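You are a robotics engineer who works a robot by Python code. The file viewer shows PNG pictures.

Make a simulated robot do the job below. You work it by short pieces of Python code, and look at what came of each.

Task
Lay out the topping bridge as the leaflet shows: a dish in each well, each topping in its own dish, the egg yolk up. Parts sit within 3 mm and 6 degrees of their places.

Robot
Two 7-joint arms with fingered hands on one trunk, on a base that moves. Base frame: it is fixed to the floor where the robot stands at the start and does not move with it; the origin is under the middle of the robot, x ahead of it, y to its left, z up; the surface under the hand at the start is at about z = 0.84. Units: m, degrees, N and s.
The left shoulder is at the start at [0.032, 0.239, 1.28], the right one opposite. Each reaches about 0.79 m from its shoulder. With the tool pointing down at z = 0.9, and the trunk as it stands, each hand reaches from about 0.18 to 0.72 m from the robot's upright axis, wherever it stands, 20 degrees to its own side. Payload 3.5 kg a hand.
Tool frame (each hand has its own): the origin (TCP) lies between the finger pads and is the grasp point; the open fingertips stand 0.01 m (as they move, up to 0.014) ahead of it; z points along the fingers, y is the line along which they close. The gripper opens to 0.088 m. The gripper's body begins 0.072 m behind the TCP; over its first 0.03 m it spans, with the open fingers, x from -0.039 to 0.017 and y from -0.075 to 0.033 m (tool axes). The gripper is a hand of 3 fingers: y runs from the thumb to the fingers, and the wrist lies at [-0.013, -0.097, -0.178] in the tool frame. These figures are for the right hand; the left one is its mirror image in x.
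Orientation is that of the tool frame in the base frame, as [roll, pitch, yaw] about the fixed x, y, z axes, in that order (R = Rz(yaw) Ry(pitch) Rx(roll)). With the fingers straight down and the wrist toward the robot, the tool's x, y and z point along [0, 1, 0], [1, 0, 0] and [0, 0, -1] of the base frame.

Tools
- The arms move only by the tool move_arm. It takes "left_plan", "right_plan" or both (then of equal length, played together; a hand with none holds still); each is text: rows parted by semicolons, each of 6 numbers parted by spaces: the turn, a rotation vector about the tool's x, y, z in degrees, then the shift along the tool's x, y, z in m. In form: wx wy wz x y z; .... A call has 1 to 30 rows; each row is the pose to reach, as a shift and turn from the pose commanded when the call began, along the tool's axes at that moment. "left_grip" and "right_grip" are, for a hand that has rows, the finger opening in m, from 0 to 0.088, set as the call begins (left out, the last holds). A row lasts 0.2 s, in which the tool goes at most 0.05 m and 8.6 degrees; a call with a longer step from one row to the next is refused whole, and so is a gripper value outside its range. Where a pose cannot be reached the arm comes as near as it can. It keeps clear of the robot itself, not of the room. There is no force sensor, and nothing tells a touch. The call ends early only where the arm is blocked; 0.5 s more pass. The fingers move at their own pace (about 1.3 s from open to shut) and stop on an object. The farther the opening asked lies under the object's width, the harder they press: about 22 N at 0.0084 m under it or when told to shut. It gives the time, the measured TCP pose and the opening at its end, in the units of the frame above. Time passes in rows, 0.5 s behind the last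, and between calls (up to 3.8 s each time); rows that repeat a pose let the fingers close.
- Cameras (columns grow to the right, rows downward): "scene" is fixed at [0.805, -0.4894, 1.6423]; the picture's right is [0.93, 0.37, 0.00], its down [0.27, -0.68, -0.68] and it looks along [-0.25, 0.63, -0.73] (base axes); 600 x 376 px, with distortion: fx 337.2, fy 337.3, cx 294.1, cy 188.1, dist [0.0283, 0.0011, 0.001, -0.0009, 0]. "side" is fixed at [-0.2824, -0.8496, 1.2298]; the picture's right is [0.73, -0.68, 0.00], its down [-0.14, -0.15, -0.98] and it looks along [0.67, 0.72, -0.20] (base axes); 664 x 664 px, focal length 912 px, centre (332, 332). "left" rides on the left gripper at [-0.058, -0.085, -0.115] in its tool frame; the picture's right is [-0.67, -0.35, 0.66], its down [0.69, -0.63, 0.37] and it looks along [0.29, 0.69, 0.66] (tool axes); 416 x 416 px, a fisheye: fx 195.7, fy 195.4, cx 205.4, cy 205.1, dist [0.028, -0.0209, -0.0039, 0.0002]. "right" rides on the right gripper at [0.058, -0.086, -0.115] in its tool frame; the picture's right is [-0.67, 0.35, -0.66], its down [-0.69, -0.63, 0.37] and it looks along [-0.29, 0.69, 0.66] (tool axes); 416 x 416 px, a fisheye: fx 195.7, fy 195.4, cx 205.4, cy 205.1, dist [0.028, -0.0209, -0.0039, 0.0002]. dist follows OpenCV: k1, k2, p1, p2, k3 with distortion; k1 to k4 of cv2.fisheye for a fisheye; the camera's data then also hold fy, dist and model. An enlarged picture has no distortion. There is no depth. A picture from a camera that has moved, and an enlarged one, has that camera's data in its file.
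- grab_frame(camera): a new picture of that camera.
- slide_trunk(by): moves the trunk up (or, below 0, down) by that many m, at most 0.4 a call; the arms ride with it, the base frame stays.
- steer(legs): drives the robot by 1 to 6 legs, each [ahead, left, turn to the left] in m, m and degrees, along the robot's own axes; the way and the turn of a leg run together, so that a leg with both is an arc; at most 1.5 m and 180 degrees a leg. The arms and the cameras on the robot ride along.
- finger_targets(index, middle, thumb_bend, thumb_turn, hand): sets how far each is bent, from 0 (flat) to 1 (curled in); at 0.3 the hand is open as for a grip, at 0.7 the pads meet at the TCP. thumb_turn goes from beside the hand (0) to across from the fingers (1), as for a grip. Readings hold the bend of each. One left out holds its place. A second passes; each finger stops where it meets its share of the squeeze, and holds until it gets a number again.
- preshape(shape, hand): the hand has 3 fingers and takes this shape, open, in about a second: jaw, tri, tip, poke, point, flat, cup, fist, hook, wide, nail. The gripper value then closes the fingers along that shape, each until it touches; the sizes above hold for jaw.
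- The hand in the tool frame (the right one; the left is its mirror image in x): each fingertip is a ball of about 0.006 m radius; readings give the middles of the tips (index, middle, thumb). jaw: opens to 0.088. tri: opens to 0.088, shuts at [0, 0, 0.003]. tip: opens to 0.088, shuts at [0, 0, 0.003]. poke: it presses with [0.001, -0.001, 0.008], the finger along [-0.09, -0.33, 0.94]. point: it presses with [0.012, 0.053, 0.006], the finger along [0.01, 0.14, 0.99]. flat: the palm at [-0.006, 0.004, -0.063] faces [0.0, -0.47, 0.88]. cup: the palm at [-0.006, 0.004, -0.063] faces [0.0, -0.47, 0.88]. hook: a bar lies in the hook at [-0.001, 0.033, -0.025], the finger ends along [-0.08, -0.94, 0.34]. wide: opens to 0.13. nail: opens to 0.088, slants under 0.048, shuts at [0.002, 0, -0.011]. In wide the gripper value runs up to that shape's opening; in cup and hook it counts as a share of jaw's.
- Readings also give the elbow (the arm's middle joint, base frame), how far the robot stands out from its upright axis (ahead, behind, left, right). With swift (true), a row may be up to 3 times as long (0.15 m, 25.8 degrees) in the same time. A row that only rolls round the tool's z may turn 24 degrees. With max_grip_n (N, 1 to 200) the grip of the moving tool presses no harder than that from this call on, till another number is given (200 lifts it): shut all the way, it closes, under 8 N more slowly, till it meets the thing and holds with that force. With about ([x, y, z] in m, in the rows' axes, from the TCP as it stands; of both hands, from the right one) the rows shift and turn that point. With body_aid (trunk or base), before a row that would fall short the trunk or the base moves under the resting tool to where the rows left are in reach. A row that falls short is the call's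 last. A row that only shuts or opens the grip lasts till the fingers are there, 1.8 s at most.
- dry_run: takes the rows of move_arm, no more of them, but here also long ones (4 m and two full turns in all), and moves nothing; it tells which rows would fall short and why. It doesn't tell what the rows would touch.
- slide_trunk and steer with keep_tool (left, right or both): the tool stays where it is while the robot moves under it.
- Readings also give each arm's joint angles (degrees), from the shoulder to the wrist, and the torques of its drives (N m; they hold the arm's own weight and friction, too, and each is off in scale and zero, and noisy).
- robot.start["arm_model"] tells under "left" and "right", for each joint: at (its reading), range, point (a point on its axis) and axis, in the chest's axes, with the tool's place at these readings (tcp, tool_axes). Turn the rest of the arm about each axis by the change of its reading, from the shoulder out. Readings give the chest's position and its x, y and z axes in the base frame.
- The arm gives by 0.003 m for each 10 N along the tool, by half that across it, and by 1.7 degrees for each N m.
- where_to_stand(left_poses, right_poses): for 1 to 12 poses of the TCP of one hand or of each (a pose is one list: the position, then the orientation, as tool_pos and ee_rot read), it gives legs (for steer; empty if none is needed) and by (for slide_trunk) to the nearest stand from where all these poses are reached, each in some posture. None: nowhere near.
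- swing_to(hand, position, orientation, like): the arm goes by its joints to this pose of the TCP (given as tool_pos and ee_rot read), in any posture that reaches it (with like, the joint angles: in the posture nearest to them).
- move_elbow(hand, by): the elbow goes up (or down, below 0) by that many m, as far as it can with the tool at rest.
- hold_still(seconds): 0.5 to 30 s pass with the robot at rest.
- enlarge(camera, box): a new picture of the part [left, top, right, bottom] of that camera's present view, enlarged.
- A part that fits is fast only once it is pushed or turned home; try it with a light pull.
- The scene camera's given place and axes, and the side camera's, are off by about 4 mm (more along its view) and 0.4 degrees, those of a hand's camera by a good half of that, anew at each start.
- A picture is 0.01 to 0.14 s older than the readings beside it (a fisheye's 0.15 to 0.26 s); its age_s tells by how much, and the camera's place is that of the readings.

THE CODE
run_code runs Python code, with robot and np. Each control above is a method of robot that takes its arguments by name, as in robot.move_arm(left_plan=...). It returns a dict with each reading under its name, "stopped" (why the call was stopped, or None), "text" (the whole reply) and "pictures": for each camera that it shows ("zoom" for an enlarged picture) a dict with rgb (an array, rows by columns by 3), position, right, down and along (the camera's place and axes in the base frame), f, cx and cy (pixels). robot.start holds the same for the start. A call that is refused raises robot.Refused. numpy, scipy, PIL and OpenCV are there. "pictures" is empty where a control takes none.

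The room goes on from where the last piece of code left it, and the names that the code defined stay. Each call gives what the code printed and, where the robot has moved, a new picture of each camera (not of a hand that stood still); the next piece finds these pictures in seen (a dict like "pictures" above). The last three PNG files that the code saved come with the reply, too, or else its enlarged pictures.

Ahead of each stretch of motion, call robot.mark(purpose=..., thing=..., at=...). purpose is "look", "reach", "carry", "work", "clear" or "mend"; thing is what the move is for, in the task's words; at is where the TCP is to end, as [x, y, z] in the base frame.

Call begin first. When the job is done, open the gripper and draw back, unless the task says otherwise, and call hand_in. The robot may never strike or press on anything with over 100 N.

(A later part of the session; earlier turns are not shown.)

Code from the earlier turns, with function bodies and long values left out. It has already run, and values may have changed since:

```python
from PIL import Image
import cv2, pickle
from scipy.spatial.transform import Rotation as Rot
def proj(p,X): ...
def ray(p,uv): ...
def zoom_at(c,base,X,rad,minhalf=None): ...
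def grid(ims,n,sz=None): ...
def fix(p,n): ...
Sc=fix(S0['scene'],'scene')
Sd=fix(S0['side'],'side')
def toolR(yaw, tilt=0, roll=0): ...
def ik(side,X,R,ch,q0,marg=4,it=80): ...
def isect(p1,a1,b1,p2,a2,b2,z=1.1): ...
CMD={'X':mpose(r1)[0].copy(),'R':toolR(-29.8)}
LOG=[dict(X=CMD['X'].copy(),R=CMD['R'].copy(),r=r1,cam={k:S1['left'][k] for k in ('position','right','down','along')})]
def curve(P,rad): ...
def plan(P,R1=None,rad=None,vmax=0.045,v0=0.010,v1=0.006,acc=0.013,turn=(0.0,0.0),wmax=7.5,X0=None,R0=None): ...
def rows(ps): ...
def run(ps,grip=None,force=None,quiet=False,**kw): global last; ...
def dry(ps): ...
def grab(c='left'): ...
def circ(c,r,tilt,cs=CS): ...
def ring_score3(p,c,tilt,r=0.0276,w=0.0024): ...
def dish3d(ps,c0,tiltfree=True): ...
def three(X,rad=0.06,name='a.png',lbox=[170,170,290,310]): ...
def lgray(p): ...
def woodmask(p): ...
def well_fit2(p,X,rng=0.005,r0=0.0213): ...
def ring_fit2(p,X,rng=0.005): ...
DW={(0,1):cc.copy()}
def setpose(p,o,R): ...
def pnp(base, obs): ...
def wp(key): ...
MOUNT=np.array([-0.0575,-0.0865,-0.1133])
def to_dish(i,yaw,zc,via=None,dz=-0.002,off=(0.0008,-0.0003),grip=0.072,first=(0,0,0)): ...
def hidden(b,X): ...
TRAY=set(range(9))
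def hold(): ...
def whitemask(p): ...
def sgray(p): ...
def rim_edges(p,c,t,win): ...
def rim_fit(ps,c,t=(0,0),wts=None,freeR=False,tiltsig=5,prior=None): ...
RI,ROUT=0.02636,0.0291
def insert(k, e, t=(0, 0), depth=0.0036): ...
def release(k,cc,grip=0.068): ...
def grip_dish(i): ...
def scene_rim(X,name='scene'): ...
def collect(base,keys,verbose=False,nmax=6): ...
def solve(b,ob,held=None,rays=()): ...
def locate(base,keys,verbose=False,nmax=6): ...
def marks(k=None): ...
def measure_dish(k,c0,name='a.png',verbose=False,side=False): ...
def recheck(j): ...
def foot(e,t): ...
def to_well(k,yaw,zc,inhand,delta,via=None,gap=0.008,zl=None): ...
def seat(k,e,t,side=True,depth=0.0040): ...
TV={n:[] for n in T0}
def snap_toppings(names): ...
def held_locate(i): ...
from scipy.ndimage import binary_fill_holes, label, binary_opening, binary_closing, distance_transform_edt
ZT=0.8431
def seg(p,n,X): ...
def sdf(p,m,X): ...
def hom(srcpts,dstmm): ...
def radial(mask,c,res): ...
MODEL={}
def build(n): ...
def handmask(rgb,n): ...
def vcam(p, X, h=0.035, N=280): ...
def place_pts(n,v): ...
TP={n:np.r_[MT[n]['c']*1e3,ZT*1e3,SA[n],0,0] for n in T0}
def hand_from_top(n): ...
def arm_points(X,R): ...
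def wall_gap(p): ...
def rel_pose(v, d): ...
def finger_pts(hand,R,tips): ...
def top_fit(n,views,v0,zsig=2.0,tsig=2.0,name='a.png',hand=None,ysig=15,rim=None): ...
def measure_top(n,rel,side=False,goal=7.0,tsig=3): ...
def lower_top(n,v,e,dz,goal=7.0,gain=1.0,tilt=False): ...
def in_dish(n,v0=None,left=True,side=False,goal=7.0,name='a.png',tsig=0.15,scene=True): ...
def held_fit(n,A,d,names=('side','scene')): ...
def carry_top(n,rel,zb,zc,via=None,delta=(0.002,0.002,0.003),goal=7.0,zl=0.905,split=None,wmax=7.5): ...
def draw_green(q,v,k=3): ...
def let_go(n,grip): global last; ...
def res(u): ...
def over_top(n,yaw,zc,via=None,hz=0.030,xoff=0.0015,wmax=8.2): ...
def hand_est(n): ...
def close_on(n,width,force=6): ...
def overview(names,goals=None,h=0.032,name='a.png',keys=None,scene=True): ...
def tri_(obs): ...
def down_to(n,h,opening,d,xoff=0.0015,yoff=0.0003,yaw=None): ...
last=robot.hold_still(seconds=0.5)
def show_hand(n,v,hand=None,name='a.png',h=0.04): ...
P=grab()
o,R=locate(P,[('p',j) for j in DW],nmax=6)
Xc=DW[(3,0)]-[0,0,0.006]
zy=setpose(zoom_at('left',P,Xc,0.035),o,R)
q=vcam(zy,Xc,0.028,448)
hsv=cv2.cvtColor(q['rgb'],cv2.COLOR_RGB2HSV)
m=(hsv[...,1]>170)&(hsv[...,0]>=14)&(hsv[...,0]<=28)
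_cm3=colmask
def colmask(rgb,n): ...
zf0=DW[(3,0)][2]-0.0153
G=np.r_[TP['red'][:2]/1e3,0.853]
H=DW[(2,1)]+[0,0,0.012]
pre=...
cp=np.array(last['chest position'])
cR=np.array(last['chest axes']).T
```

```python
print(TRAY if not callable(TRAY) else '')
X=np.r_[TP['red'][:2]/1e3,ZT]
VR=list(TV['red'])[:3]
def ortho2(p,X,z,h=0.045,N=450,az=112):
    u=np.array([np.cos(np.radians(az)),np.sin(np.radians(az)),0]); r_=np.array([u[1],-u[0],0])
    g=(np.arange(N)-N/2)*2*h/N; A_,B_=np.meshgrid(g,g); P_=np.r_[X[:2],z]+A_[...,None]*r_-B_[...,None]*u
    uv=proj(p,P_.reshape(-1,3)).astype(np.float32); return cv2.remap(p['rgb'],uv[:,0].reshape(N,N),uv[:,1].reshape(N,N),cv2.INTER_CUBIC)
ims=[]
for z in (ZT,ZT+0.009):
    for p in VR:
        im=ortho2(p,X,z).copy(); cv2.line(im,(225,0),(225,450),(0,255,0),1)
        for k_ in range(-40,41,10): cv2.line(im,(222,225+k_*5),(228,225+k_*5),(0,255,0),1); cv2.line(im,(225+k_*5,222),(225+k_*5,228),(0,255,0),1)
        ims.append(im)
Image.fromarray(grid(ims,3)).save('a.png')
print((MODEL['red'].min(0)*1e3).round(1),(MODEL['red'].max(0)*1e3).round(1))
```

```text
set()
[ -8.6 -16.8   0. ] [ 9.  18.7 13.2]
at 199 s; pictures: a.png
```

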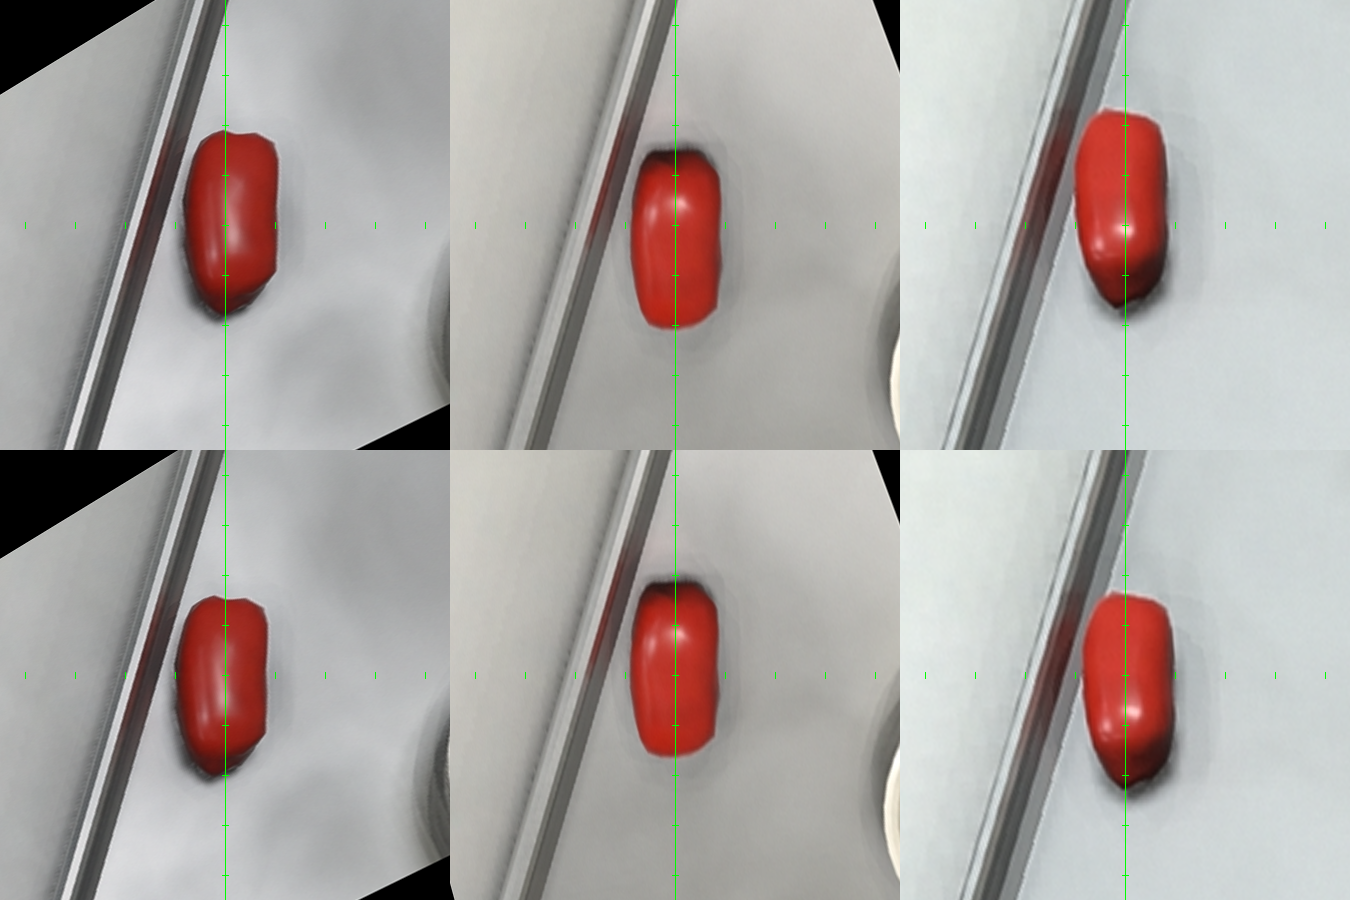

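```python
n='red'
over_top(n,-75,0.950,via=[(0.49,0.40,0.955),(0.478,0.17,0.935)],xoff=0.0)
d=hand_est(n)
```

```text
17 every row is in reach
t 203.8 rows 17 cmd [ 0.4732 -0.0101  0.8831] err mm [-0.3  0.6  3.3] deg [ 0.1   0.03 -0.1 ] w 0.0306 q [3.6, 45.3, -26.3, 120.4, 63.5, -69.7, 13.4] elbow [0.3459, 0.3507, 1.0553]
 fit red [ 475.   -12.2  843.1 -161.4    0.     0. ] n [41] med mm 0.48
 hand-cmd [-0.8  1.9  4.1] yaw seen -161.4
 use [0.  0.8 2. ]
at 204 s; pictures: scene, left, side, c.png
```

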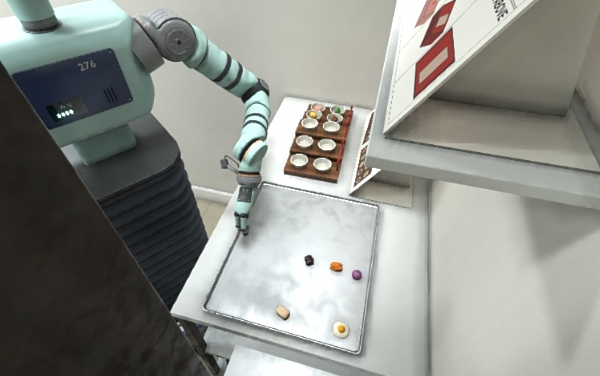

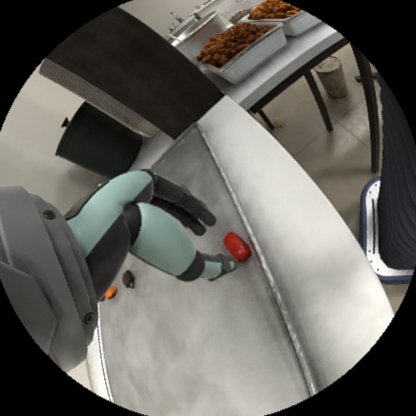

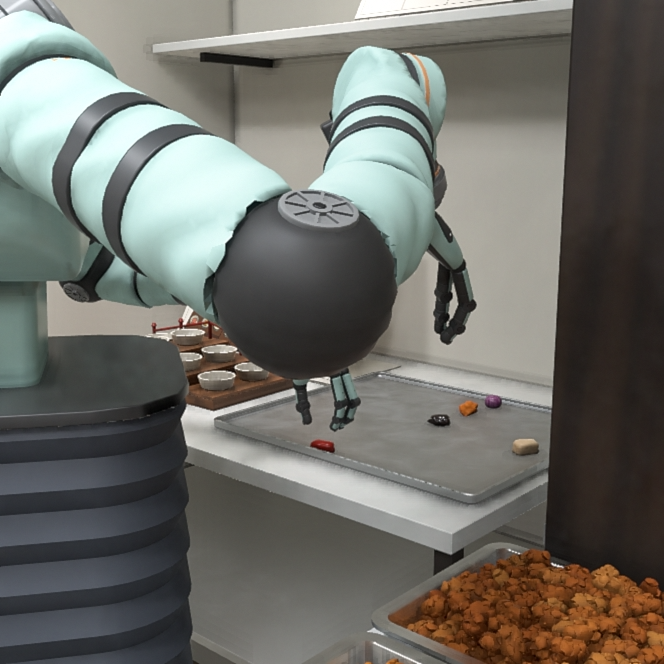

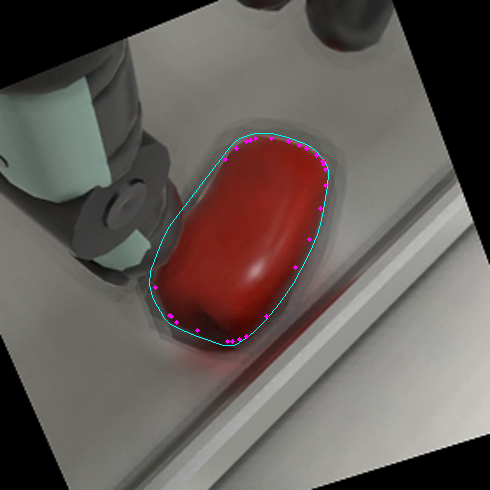

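```python
for L_ in LOG[-32:]:
    print(L_['r']['time_s'],L_['X'].round(3),((np.array(L_['r']['left_tool_pos'])-L_['X'])*1e3).round(1),np.round(L_['r']['chest position'],4))
vy=in_dish('yellow',left=False)
G=np.r_[TP['red'][:2]/1e3,0.853]; H=DW[(2,1)]+[0,0,0.012]
for y1 in (90,95,100):
    ps=[(G,toolR(-75)),(G+[0,0,0.05],toolR(-70)),(np.array([0.52,0.2,0.945]),toolR(0)),(np.array([0.55,0.38,0.96]),toolR(55)),(H+[0,0,0.035],toolR(y1-5)),(H,toolR(y1))]
    print(y1,dry(ps)[:200])
tips=CMD['X']+[0,0.0008,0.004]+np.array(last['left_fingertips'])@CMD['R'].T; ims=[]
Xc=np.r_[TP[n][:2]/1e3,0.865]
for p in (fix(zoom_at('side',Sd,Xc,0.05),'side'),fix(zoom_at('scene',Sc,Xc,0.05),'scene')):
    q=vcam(p,Xc,0.045,600); im=np.clip(q['rgb']*1.2,0,255).astype(np.uint8).copy()
    for t_ in tips:
        u=proj(q,t_[None])[0]; cv2.circle(im,(int(u[0]),int(u[1])),int(6/q['mm']),(255,0,255),1)
    cv2.polylines(im,[cv2.convexHull(proj(q,place_pts(n,TP[n])).round().astype(np.int32))],True,(0,255,255),1); ims.append(im)
Image.fromarray(np.hstack(ims)).save('b.png')
```

```text
130.7 [0.521 0.287 0.889] [-0.5  1.   2.9] [0.0566 0.0035 1.2752]
132.8 [0.521 0.288 0.876] [-0.9  1.3 -0.3] [0.0566 0.0035 1.2752]
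134.0 [0.521 0.288 0.876] [-0.9  1.3 -0.4] [0.0567 0.0035 1.2752]
136.8 [0.55  0.057 0.883] [-1.2  0.5  0.3] [0.0571 0.0021 1.2758]
138.1 [0.549 0.058 0.854] [-1.2 -1.1  1.6] [0.0571 0.0021 1.2758]
139.1 [0.549 0.058 0.854] [-1.2 -1.1  1.5] [0.0571 0.0022 1.2758]
143.8 [0.481 0.597 0.891] [0.6 0.9 2.1] [0.0549 0.0037 1.2768]
144.7 [0.481 0.597 0.885] [-0.1  1.7  1.8] [0.0549 0.0036 1.2768]
145.8 [0.481 0.597 0.885] [0.5 1.1 1.6] [0.0548 0.0036 1.2768]
151.8 [ 0.701 -0.109  0.883] [-1.5  0.5  1. ] [0.0587 0.0022 1.2761]
152.9 [ 0.7   -0.108  0.855] [-1.3  0.8  0.7] [0.0587 0.0022 1.2761]
154.0 [ 0.7   -0.108  0.855] [-0.5  1.7  3.1] [0.0584 0.0022 1.2761]
155.2 [ 0.7   -0.108  0.877] [-1.1  1.6  0.9] [0.0586 0.0021 1.2758]
159.2 [ 0.701 -0.107  0.853] [-0.4  0.8  1.4] [0.0582 0.002  1.277 ]
159.9 [ 0.701 -0.107  0.853] [-0.7  0.3  1.7] [0.0581 0.0018 1.277 ]
161.3 [ 0.68  -0.048  0.911] [-0.8  2.3 -2.2] [0.0587 0.0018 1.277 ]
166.8 [0.559 0.608 0.891] [-0.5  0.2  3.9] [0.0575 0.0046 1.2768]
167.5 [0.558 0.606 0.887] [-1.5  1.3  3. ] [0.0573 0.0046 1.2768]
169.5 [0.558 0.606 0.887] [-0.9 -0.3  2.2] [0.0571 0.0042 1.277 ]
175.4 [ 0.713 -0.18   0.883] [-1.   0.5  0.2] [0.0581 0.001  1.2755]
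176.6 [ 0.714 -0.18   0.854] [-0.7  2.   1.7] [0.0578 0.0011 1.2755]
177.6 [ 0.714 -0.18   0.854] [-1.   1.9  1.6] [0.0577 0.001  1.2755]
183.0 [0.568 0.53  0.909] [-0.9  1.   2.5] [0.0559 0.0032 1.279 ]
184.1 [0.569 0.529 0.902] [-0.1  0.8  2.8] [0.0557 0.0032 1.2789]
185.2 [0.569 0.529 0.902] [-0.4  1.2  3.3] [0.0558 0.0031 1.2789]
189.6 [0.772 0.135 0.883] [-0.8 -0.5  2.7] [0.0576 0.0029 1.2748]
190.8 [0.773 0.135 0.855] [-0.4  0.1  0.2] [0.0575 0.0029 1.2748]
192.1 [0.773 0.135 0.855] [-0.2  0.4  0.3] [0.0576 0.0029 1.2748]
196.0 [0.491 0.521 0.91 ] [0.3 0.8 2.6] [0.0563 0.0042 1.2745]
197.9 [0.493 0.52  0.903] [-0.1  1.8  2.4] [0.0565 0.0042 1.2745]
199.4 [0.493 0.52  0.903] [0.  0.1 3.4] [0.0573 0.0036 1.2741]
203.8 [ 0.473 -0.01   0.883] [-0.3  0.6  3.3] [0.0563 0.0021 1.276 ]
 fit yellow [493.8 518.7 881.5   3.6   0.   -0. ] n [27] med mm 0.36
LANDED yellow [  0.3  -3.8 -15.3] vs well [ 0.7 -4.7] yaw err -3.4 tilt [ 0. -0.]
90 every row is in reach
95 every row is in reach
100 every row is in reach
at 204 s; pictures: scene, side, a.png, b.png
```

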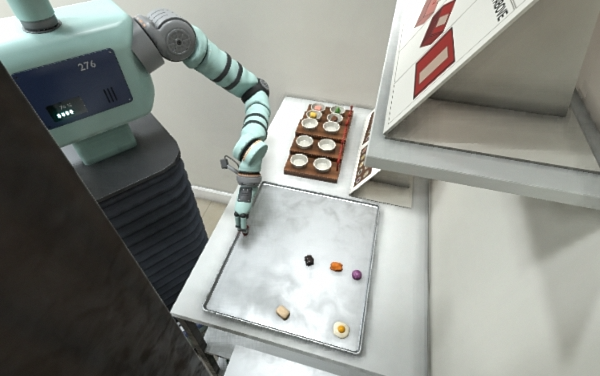

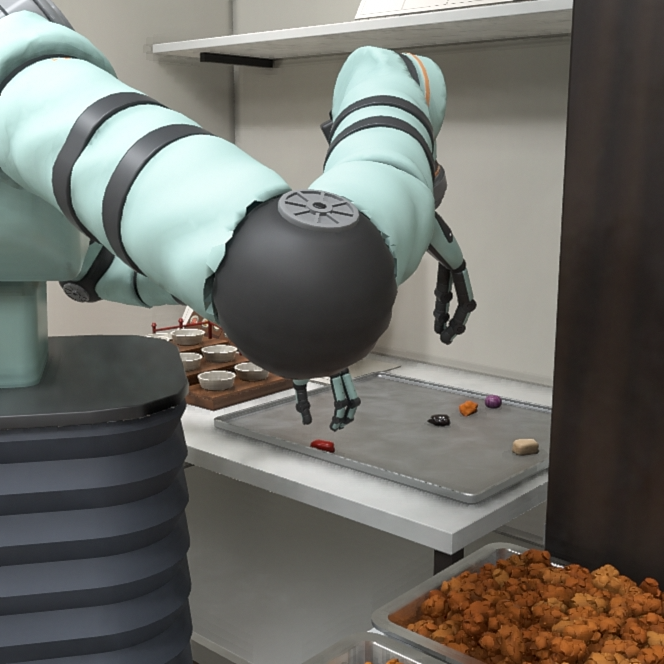

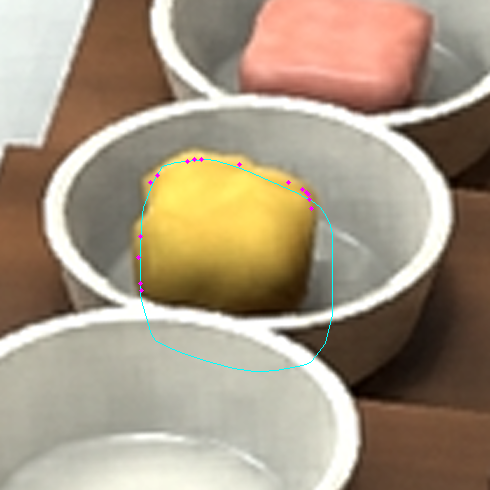

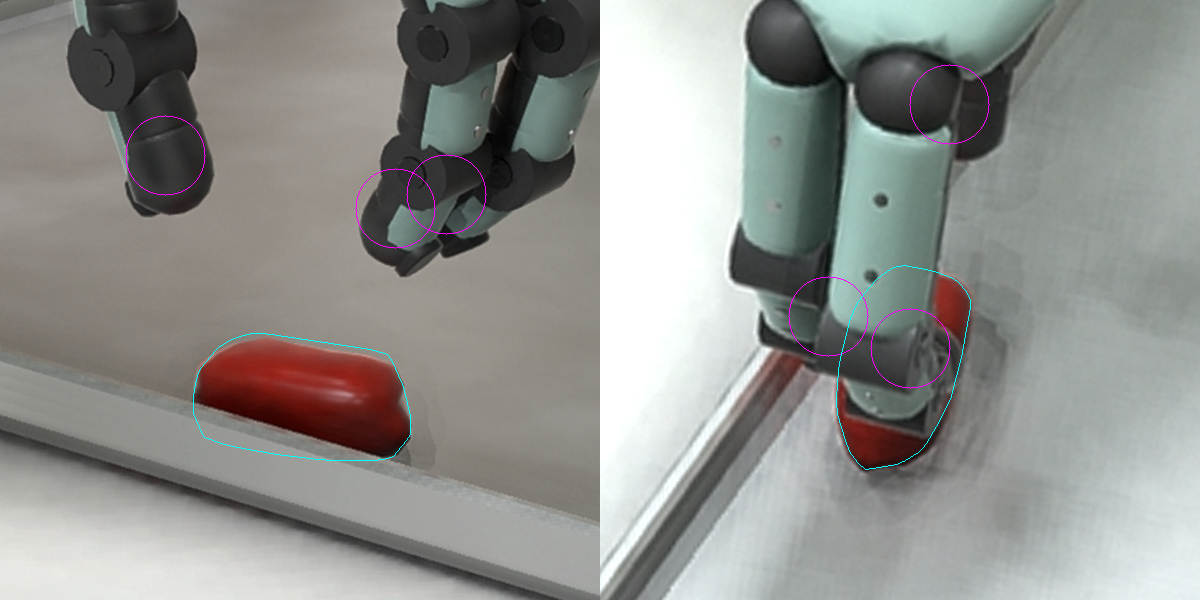

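```python
d=np.array([0.0,0.0006,0.002])
down_to(n,0.008,0.041,d,xoff=0.0,yoff=0.0004)
A=three(np.r_[TP[n][:2]/1e3,0.855],0.035,lbox=[175,185,265,275],name='b.png')
```

```text
t 204.9 rows 4 cmd [ 0.4733 -0.0111  0.8531] err mm [1.4 0.8 2.1] deg [ 0.19  0.05 -0.1 ] w 0.0381 q [2.7, 43.2, -28.0, 115.5, 60.7, -65.0, 8.7] elbow [0.3315, 0.3481, 1.0472]
 dtorque [ 0.8 -1.3 -0.2  0.1  0.  -0.   0. ] [[-0.0047, 0.0264, 0.0031], [0.0087, 0.0266, 0.0038], [-0.0003, -0.0269, 0.0026]]
at 205 s; pictures: scene, left, side, b.png
```

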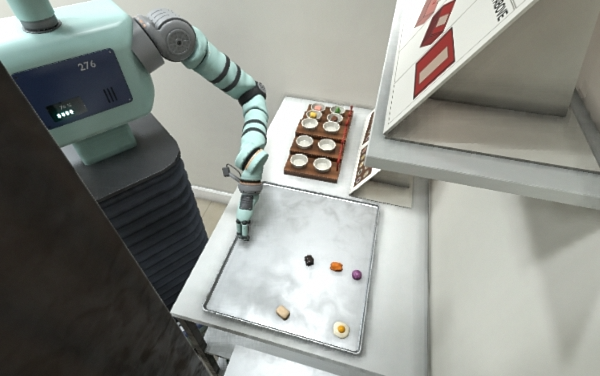

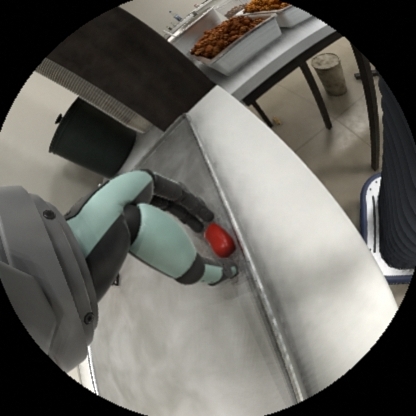

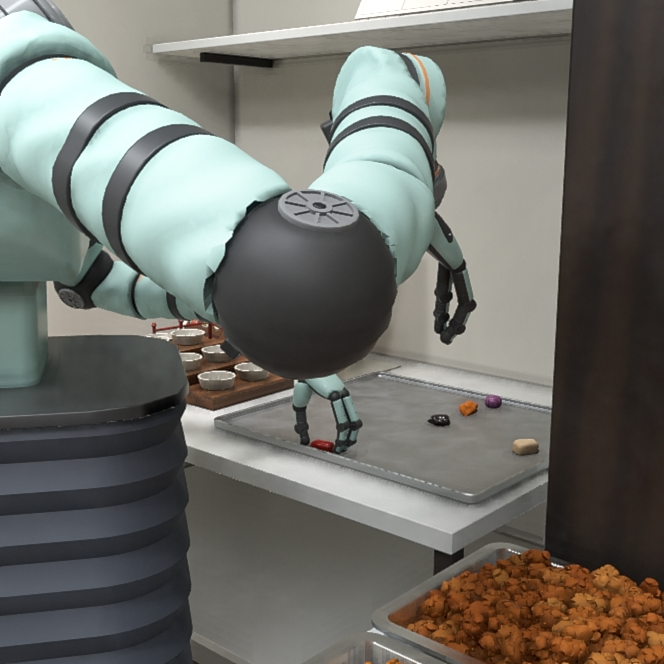

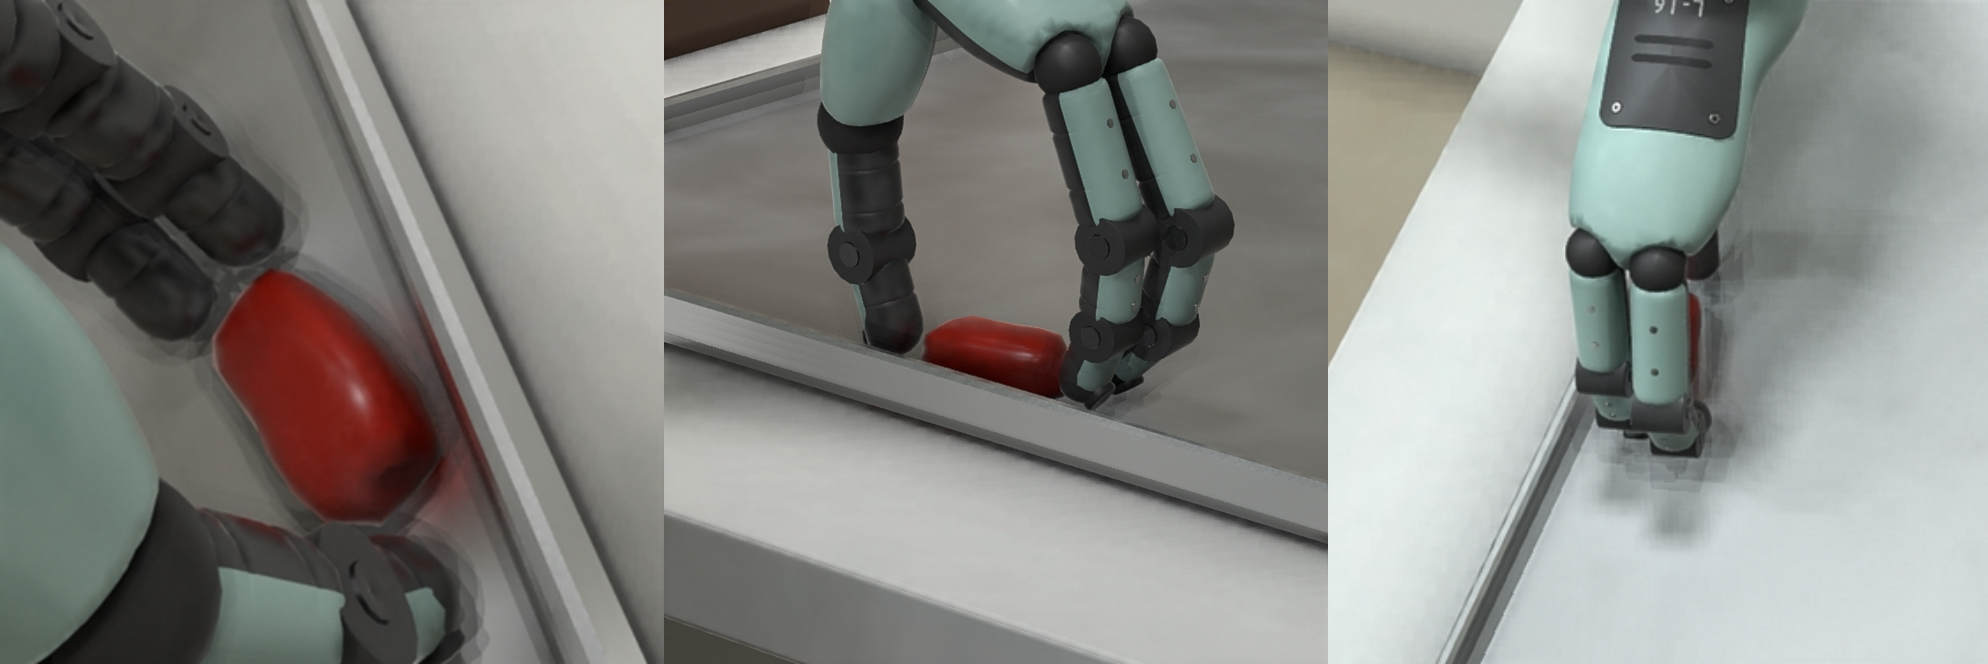

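```python
A0=A
A=close_on(n,0.023)
v=held_fit(n,A,d,names=('side',))
```

```text
t 206.0 rows 2 cmd [ 0.4733 -0.0111  0.8531] err mm [1.7 0.4 1.7] deg [ 0.1   0.03 -0.1 ] w 0.028 q [2.7, 43.1, -28.0, 115.4, 60.6, -65.0, 8.7] elbow [0.3363, 0.3501, 1.0482]
 tips [[-0.0044, 0.0216, 0.0033], [0.0079, 0.0187, 0.0022], [0.0003, -0.0181, 0.0034]] [0.55, 0.59, 0.58, 1.0]
 fit red [ 474.    -9.5  843.1 -179.7   -3.5    0.2] n [32] med mm 0.56
 moved [  0.6   1.4  -0.  -21.7  -3.5   0.2]
at 206 s; pictures: scene, left, side, b.png, a.png
```

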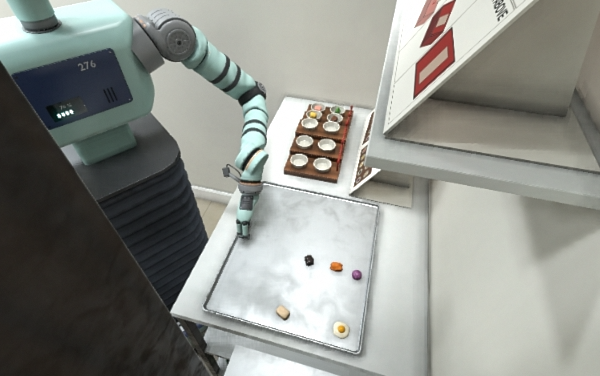

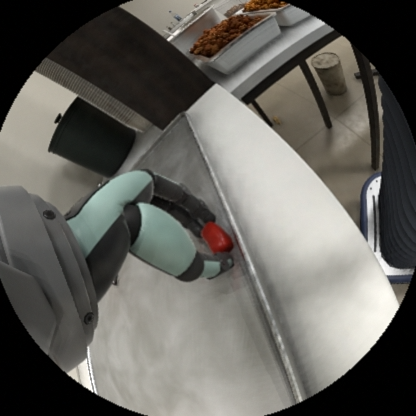

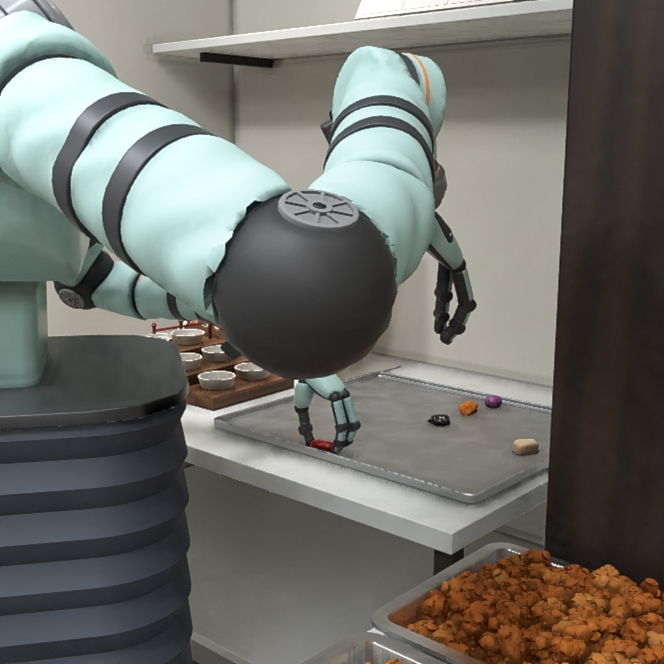

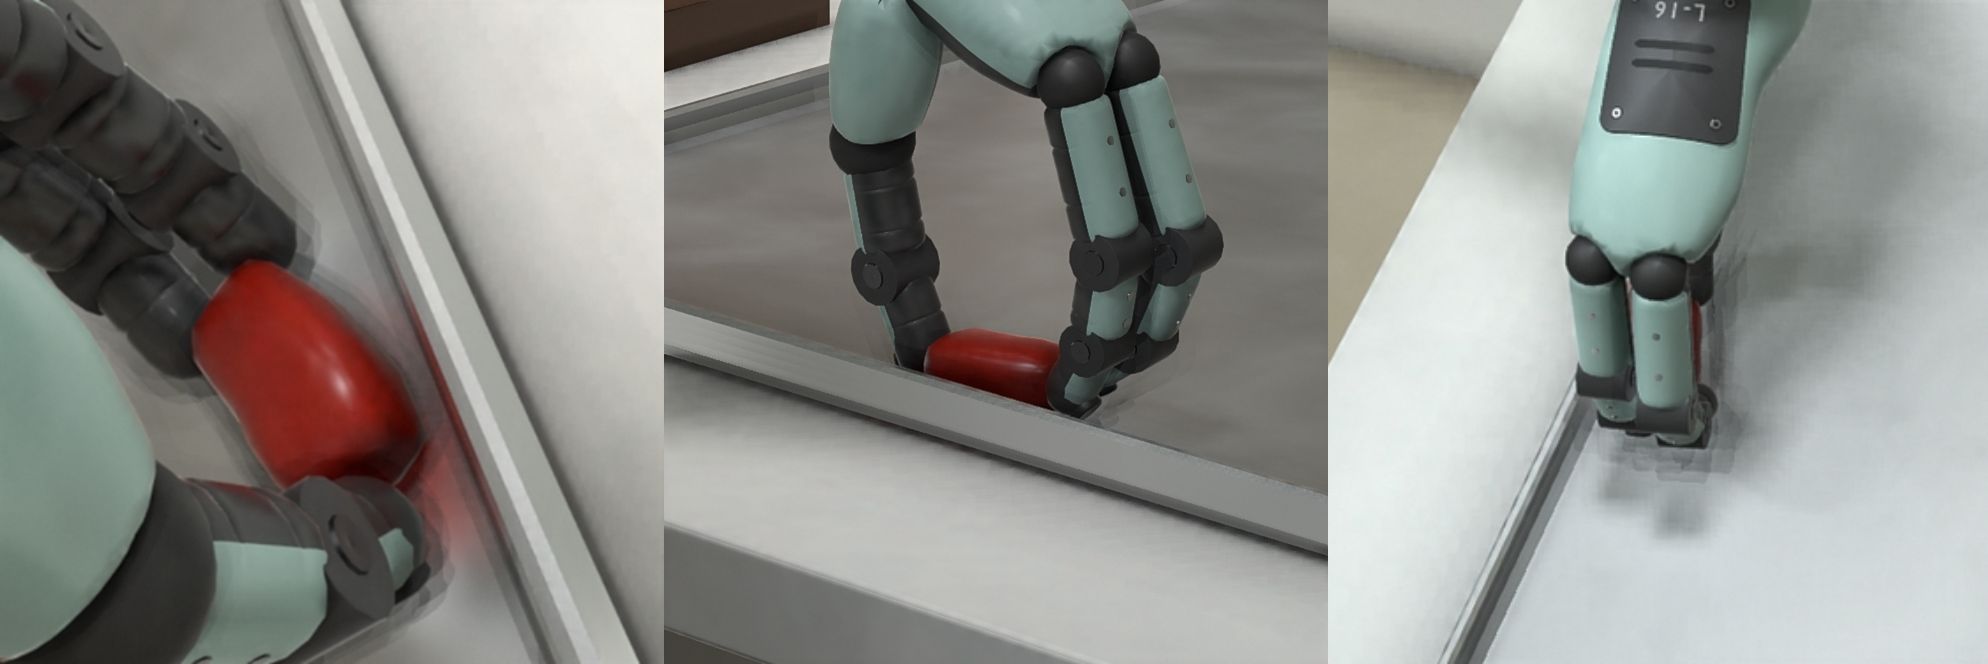

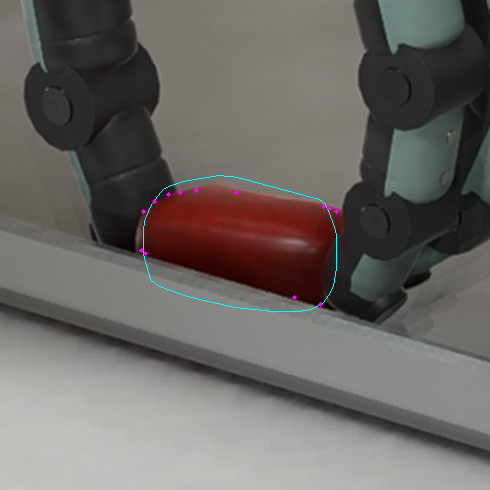

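```python
def hand_view(z,d):
    o_=CMD['X']+d+CMD['R']@MOUNT; Rm_=np.array([z['right'],z['down'],z['along']]); q=fix(z,'left'); q=dict(q); q['position']=o_; return q
dd_=np.array([0.0008,0.0006,0.002])
va=top_fit(n,[hand_view(A0['left'],dd_)],TP[n],zsig=0.02,tsig=0.1,name='c.png',hand=CMD['X']+dd_)
vb=top_fit(n,[hand_view(A['left'],dd_)],TP[n],zsig=0.02,tsig=0.1,name='a.png',hand=CMD['X']+dd_)
print((vb-va).round(1))
```

```text
fit red [ 471.6   -8.7  843.1 -165.7    0.     0. ] n [35] med mm 0.51
 fit red [ 473.7  -12.2  843.1 -162.7    0.     0. ] n [36] med mm 0.3
[ 2.1 -3.5 -0.   3.   0.  -0. ]
at 206 s; pictures: c.png, a.png
```

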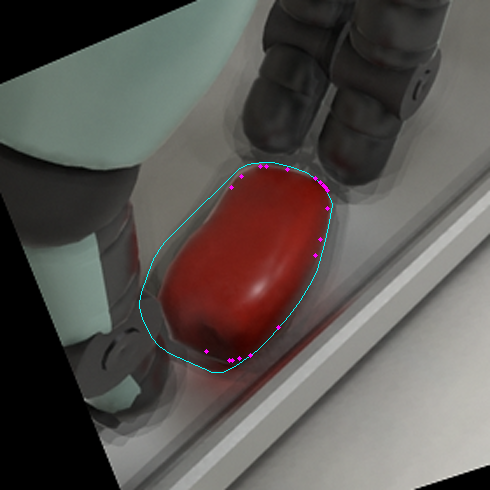

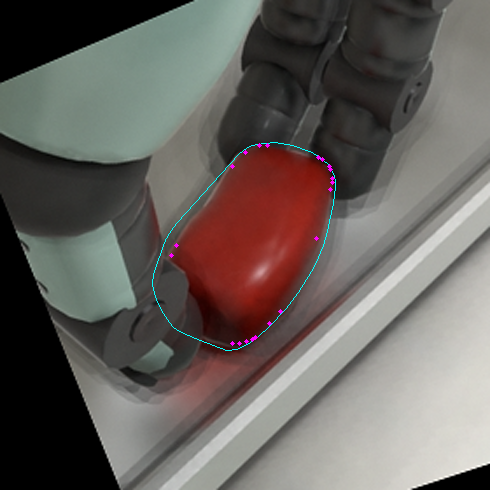

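```python
v=np.array([473.7,-11.8,843.1,-159.0,0,0]); REL=rel_pose(v,dd_+[0,0,.0003]); print(REL); GRIPMIN=0.0245
carry_top(n,REL,0.003,0.957,via=[(0.515,0.18,0.94),(0.555,0.37,0.96)],delta=(0.001,0.002,0.003),goal=7,split=None,wmax=8.2)
last=robot.hold_still(seconds=0.5)
v,e=measure_top(n,REL,side=True)
Vv,hand=show_hand(n,v,name='c.png')
```

```text
(array([-0.0007,  0.0012,  0.0123]), np.float64(-84.0))
ik [   4.   22.   47.   98.   25. -131.  113.] 0.0002 wall gaps [0.383, 0.368, 0.353, 0.32]
rows 25
every row is in reach
t 211.5 rows 25 cmd [0.578  0.4516 0.9272] err mm [0.1 1.4 1.8] deg [-0.   0.2  0.1] w 0.0258 q [-0.4, 27.0, 42.1, 98.8, 35.6, -136.1, 122.9] elbow [0.2985, 0.3164, 1.0149]
 pnp n 5 [ 4.4  1.9 -0.7] [ 0.03 -0.05  0.02] maxres 1.0 hand-cmd [3.6 1.9 2.3] sd [0.45 0.37 0.43]
 fit red [580.7 455.7 915.5  10.4  -1.7   0.2] n [32, 24, 30] med mm 0.33
OFFSET from dish rim centre [1.  0.9 0.6] yaw err 3.4 tilt [-1.7  0.2] predicted [ 2.6 -0.1  2.3] tip over rim 10.6
 pnp n 5 [ 4.4  1.9 -0.8] [ 0.02 -0.04  0.01] maxres 0.7 hand-cmd [3.5 1.9 2.2] sd [0.44 0.36 0.41]
at 212 s; pictures: scene, left, side, b.png, a.png, c.png
```

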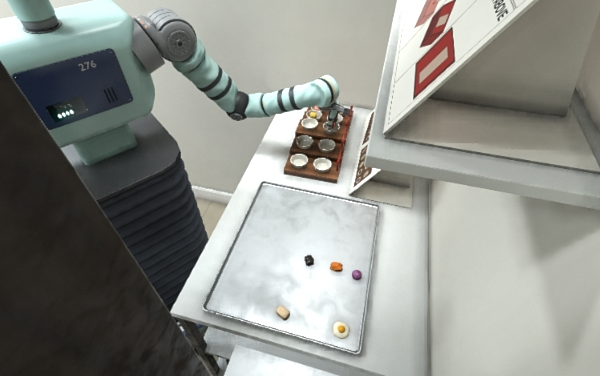

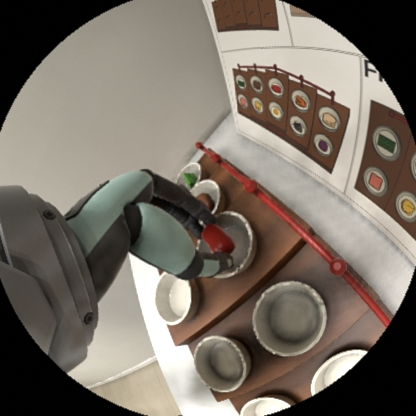

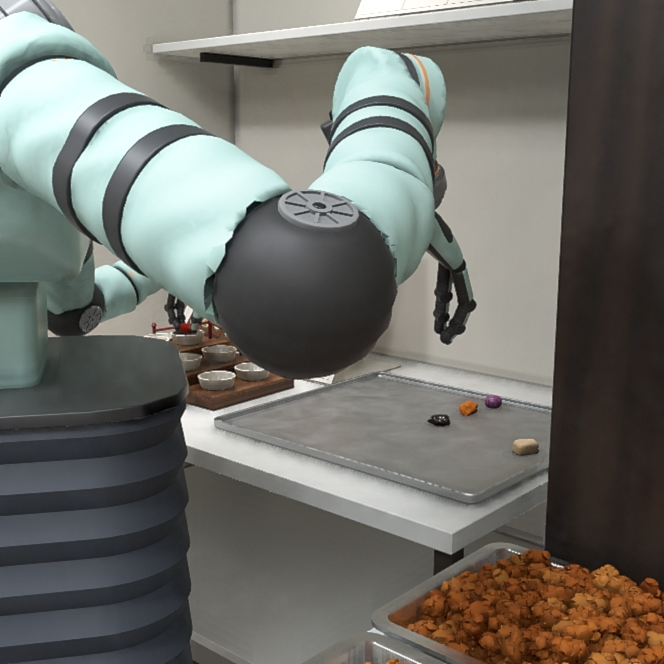

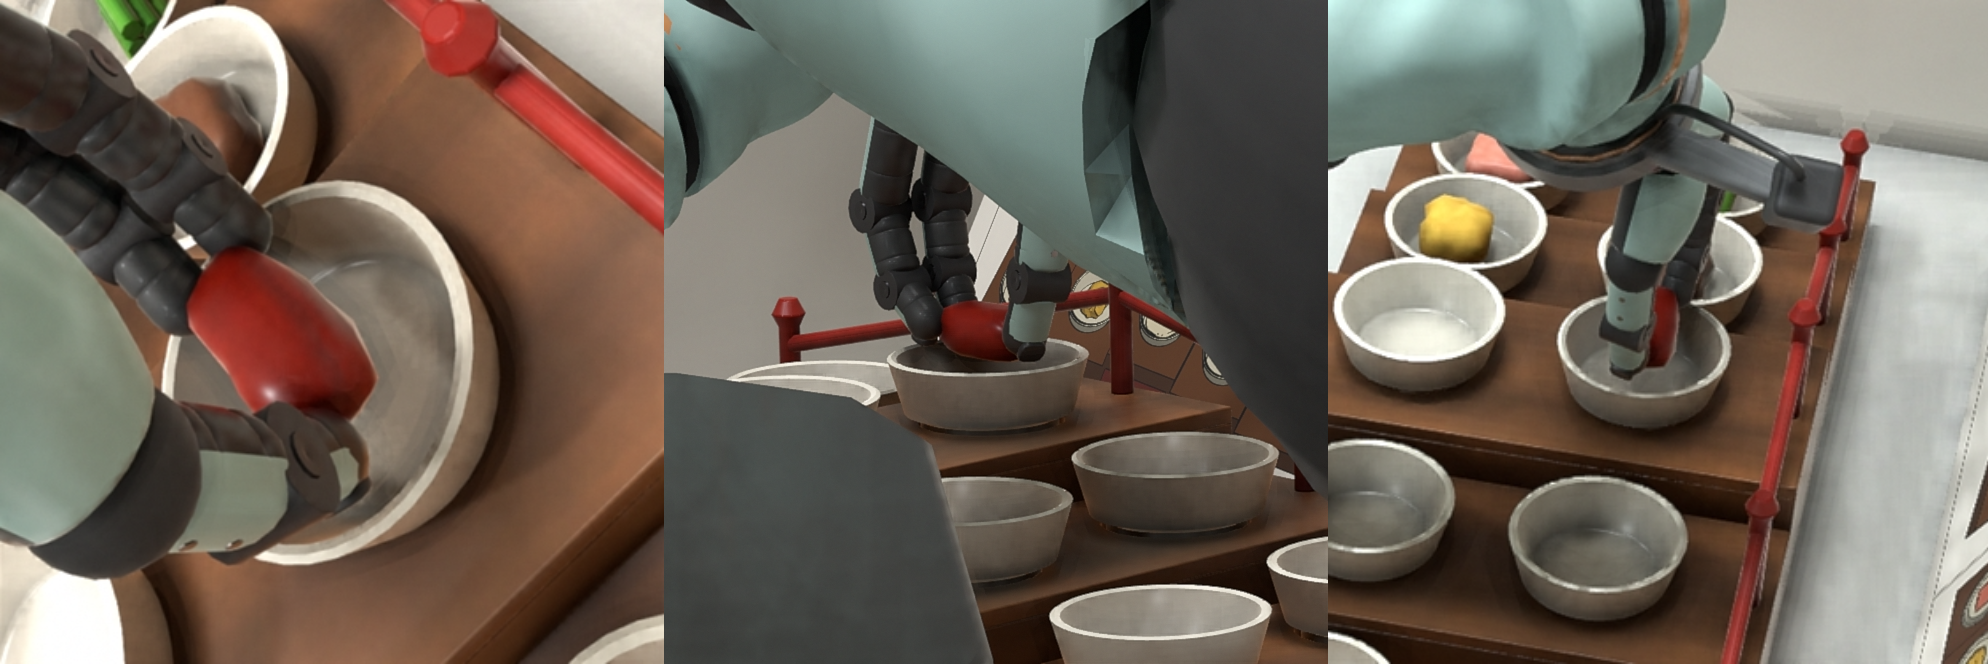

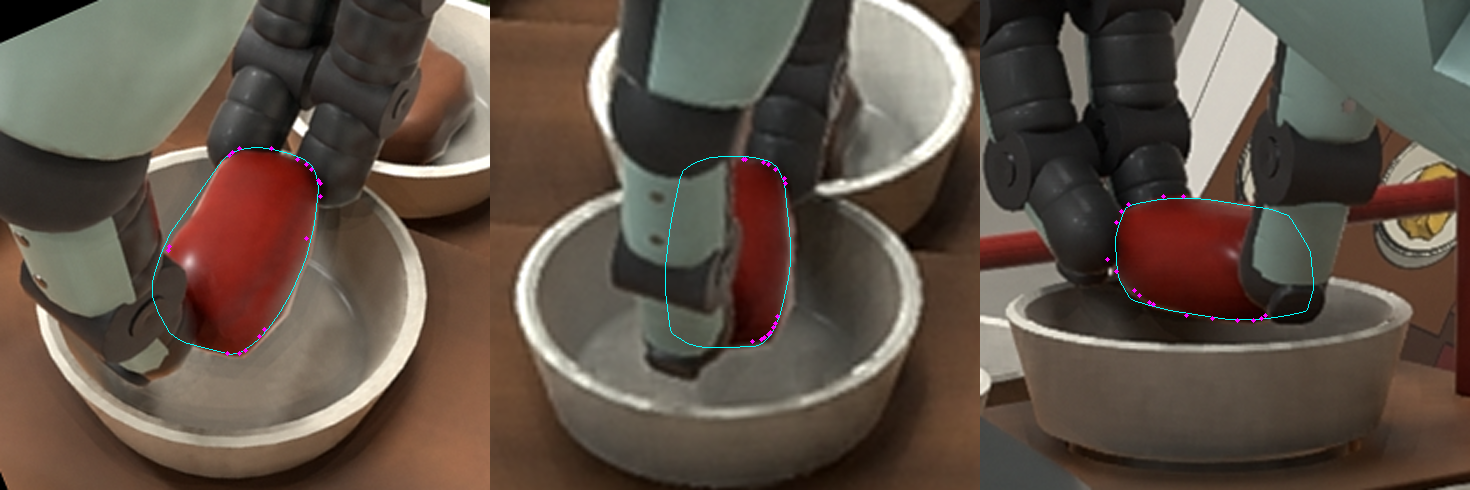

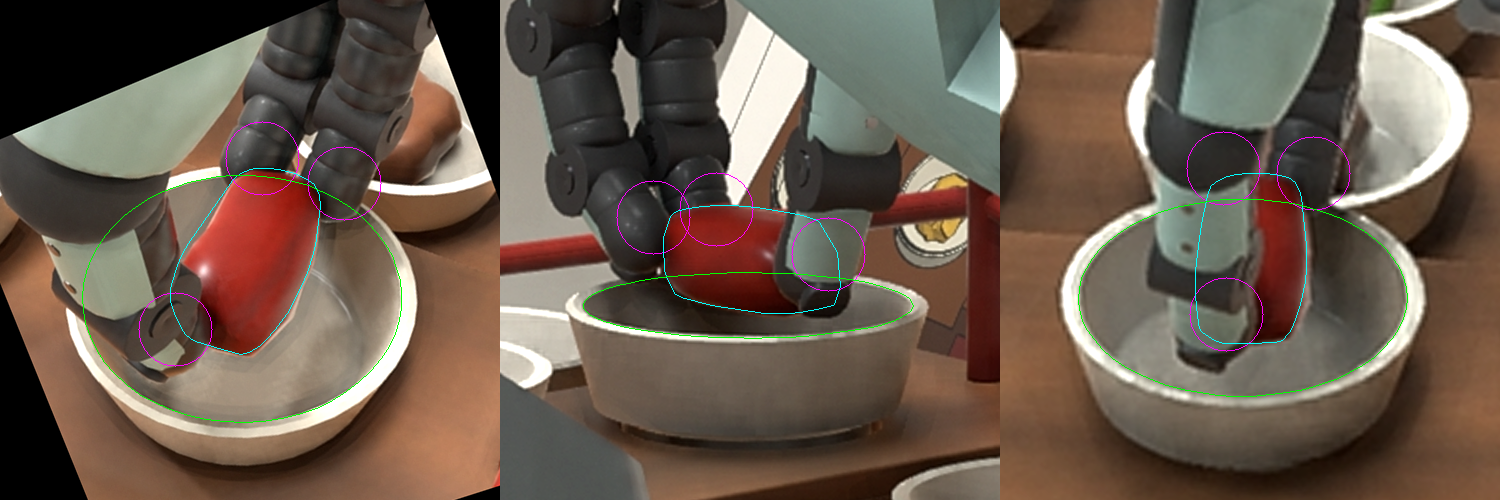

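```python
e[:2]=[1.3,0.7]
lower_top(n,v,e,0.001)
let_go(n,0.034)
o,R=overview(['red','brown'])
```

```text
t 212.8 rows 2 cmd [0.5766 0.451  0.9262] err mm [-0.7  0.6  1.8] deg [0.12 0.4  0.29] w 0.0256 q [-2.8, 28.2, 40.4, 100.0, 37.6, -134.2, 121.5] elbow [0.2867, 0.3278, 1.0202]
 dtorque [-0.2  0.2  0.4 -0.6  0.  -0.1 -0. ]
t 213.9 rows 2 cmd [0.5766 0.451  0.9262] err mm [-0.6  0.6  1.9] deg [0.12 0.4  0.29] w 0.0326 q [-2.8, 28.2, 40.5, 99.9, 37.6, -134.3, 121.5] elbow [0.2867, 0.3278, 1.0202]
 tips [[-0.0046, 0.0228, 0.0027], [0.0098, 0.023, 0.0032], [0.0002, -0.0238, 0.0026]]
 pnp n 5 [3.5 2.4 0.7] [ 0.11 -0.06  0.01] maxres 1.7 hand-cmd [4.4 2.6 2. ] sd [0.47 0.4  0.43]
at 214 s; pictures: scene, left, side, a.png
```

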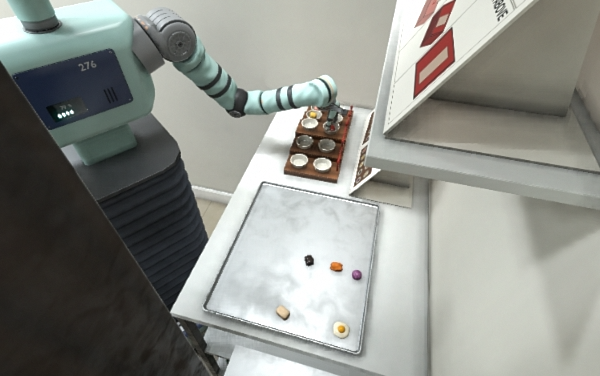

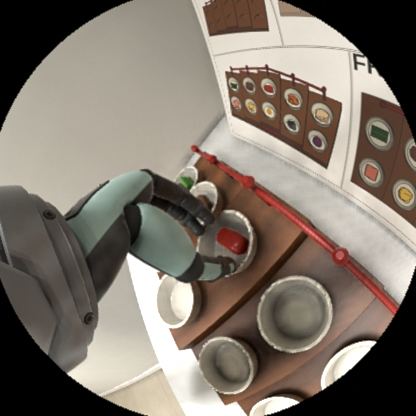

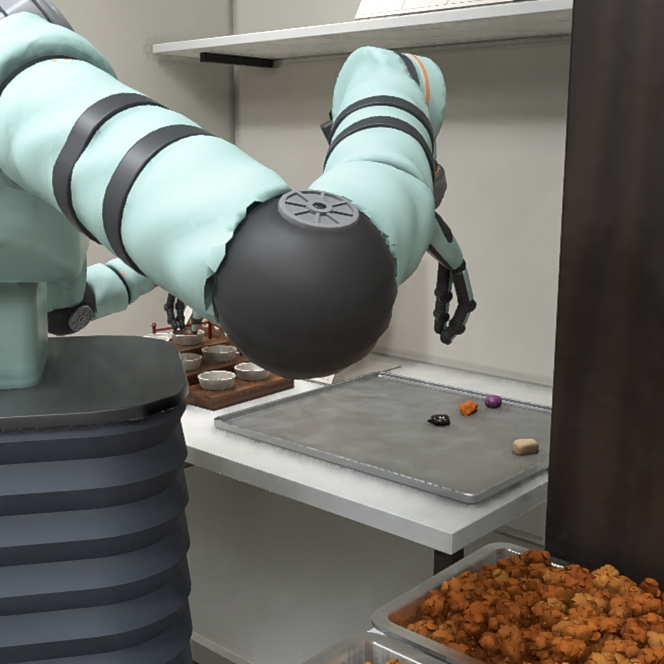

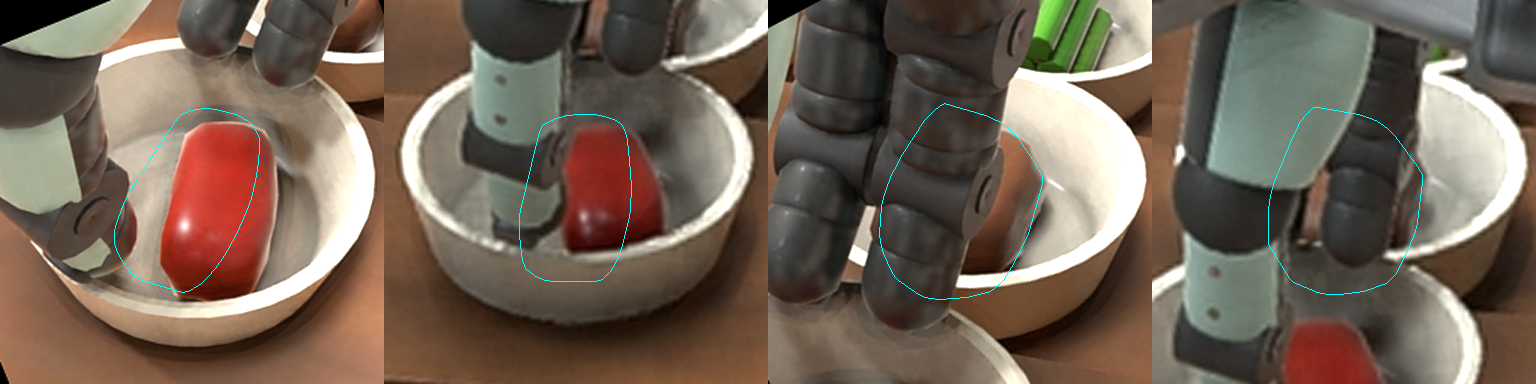

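```python
vr=np.r_[DW[(2,1)]*1e3+[5.5,-1,-15.3],25,0,0]
vr=in_dish('red',v0=vr,name='a.png')
P=grab(); o,R=locate(P,[('p',j) for j in DW],nmax=5); Xc=DW[(2,1)]-[0,0,0.008]
zr=setpose(zoom_at('left',P,Xc,0.035),o,R); zc_=fix(zoom_at('scene',Sc,Xc,0.035),'scene'); zs_=fix(zoom_at('side',Sd,Xc,0.035),'side')
Image.fromarray(np.hstack([np.clip(vcam(p,Xc,0.033,520)['rgb']*1.15,0,255).astype(np.uint8) for p in (zr,zc_,zs_)])).save('b.png')
print(RI if not callable(RI) else '',ROUT)
```

```text
pnp n 5 [3.4 2.4 0.7] [ 0.11 -0.06  0.02] maxres 1.8 hand-cmd [4.4 2.6 2.1] sd [0.48 0.4  0.43]
 fit red [585.5 453.5 899.5  26.   -0.   -0. ] n [33, 16] med mm 0.64
LANDED red [  5.8  -1.3 -15.4] vs well [ 5.2 -1.7] yaw err 19.0 tilt [-0. -0.]
 pnp n 5 [3.5 2.4 0.7] [ 0.11 -0.06  0.02] maxres 1.4 hand-cmd [4.4 2.6 2. ] sd [0.48 0.4  0.43]
0.02636 0.0291
at 214 s; pictures: a.png, b.png
```

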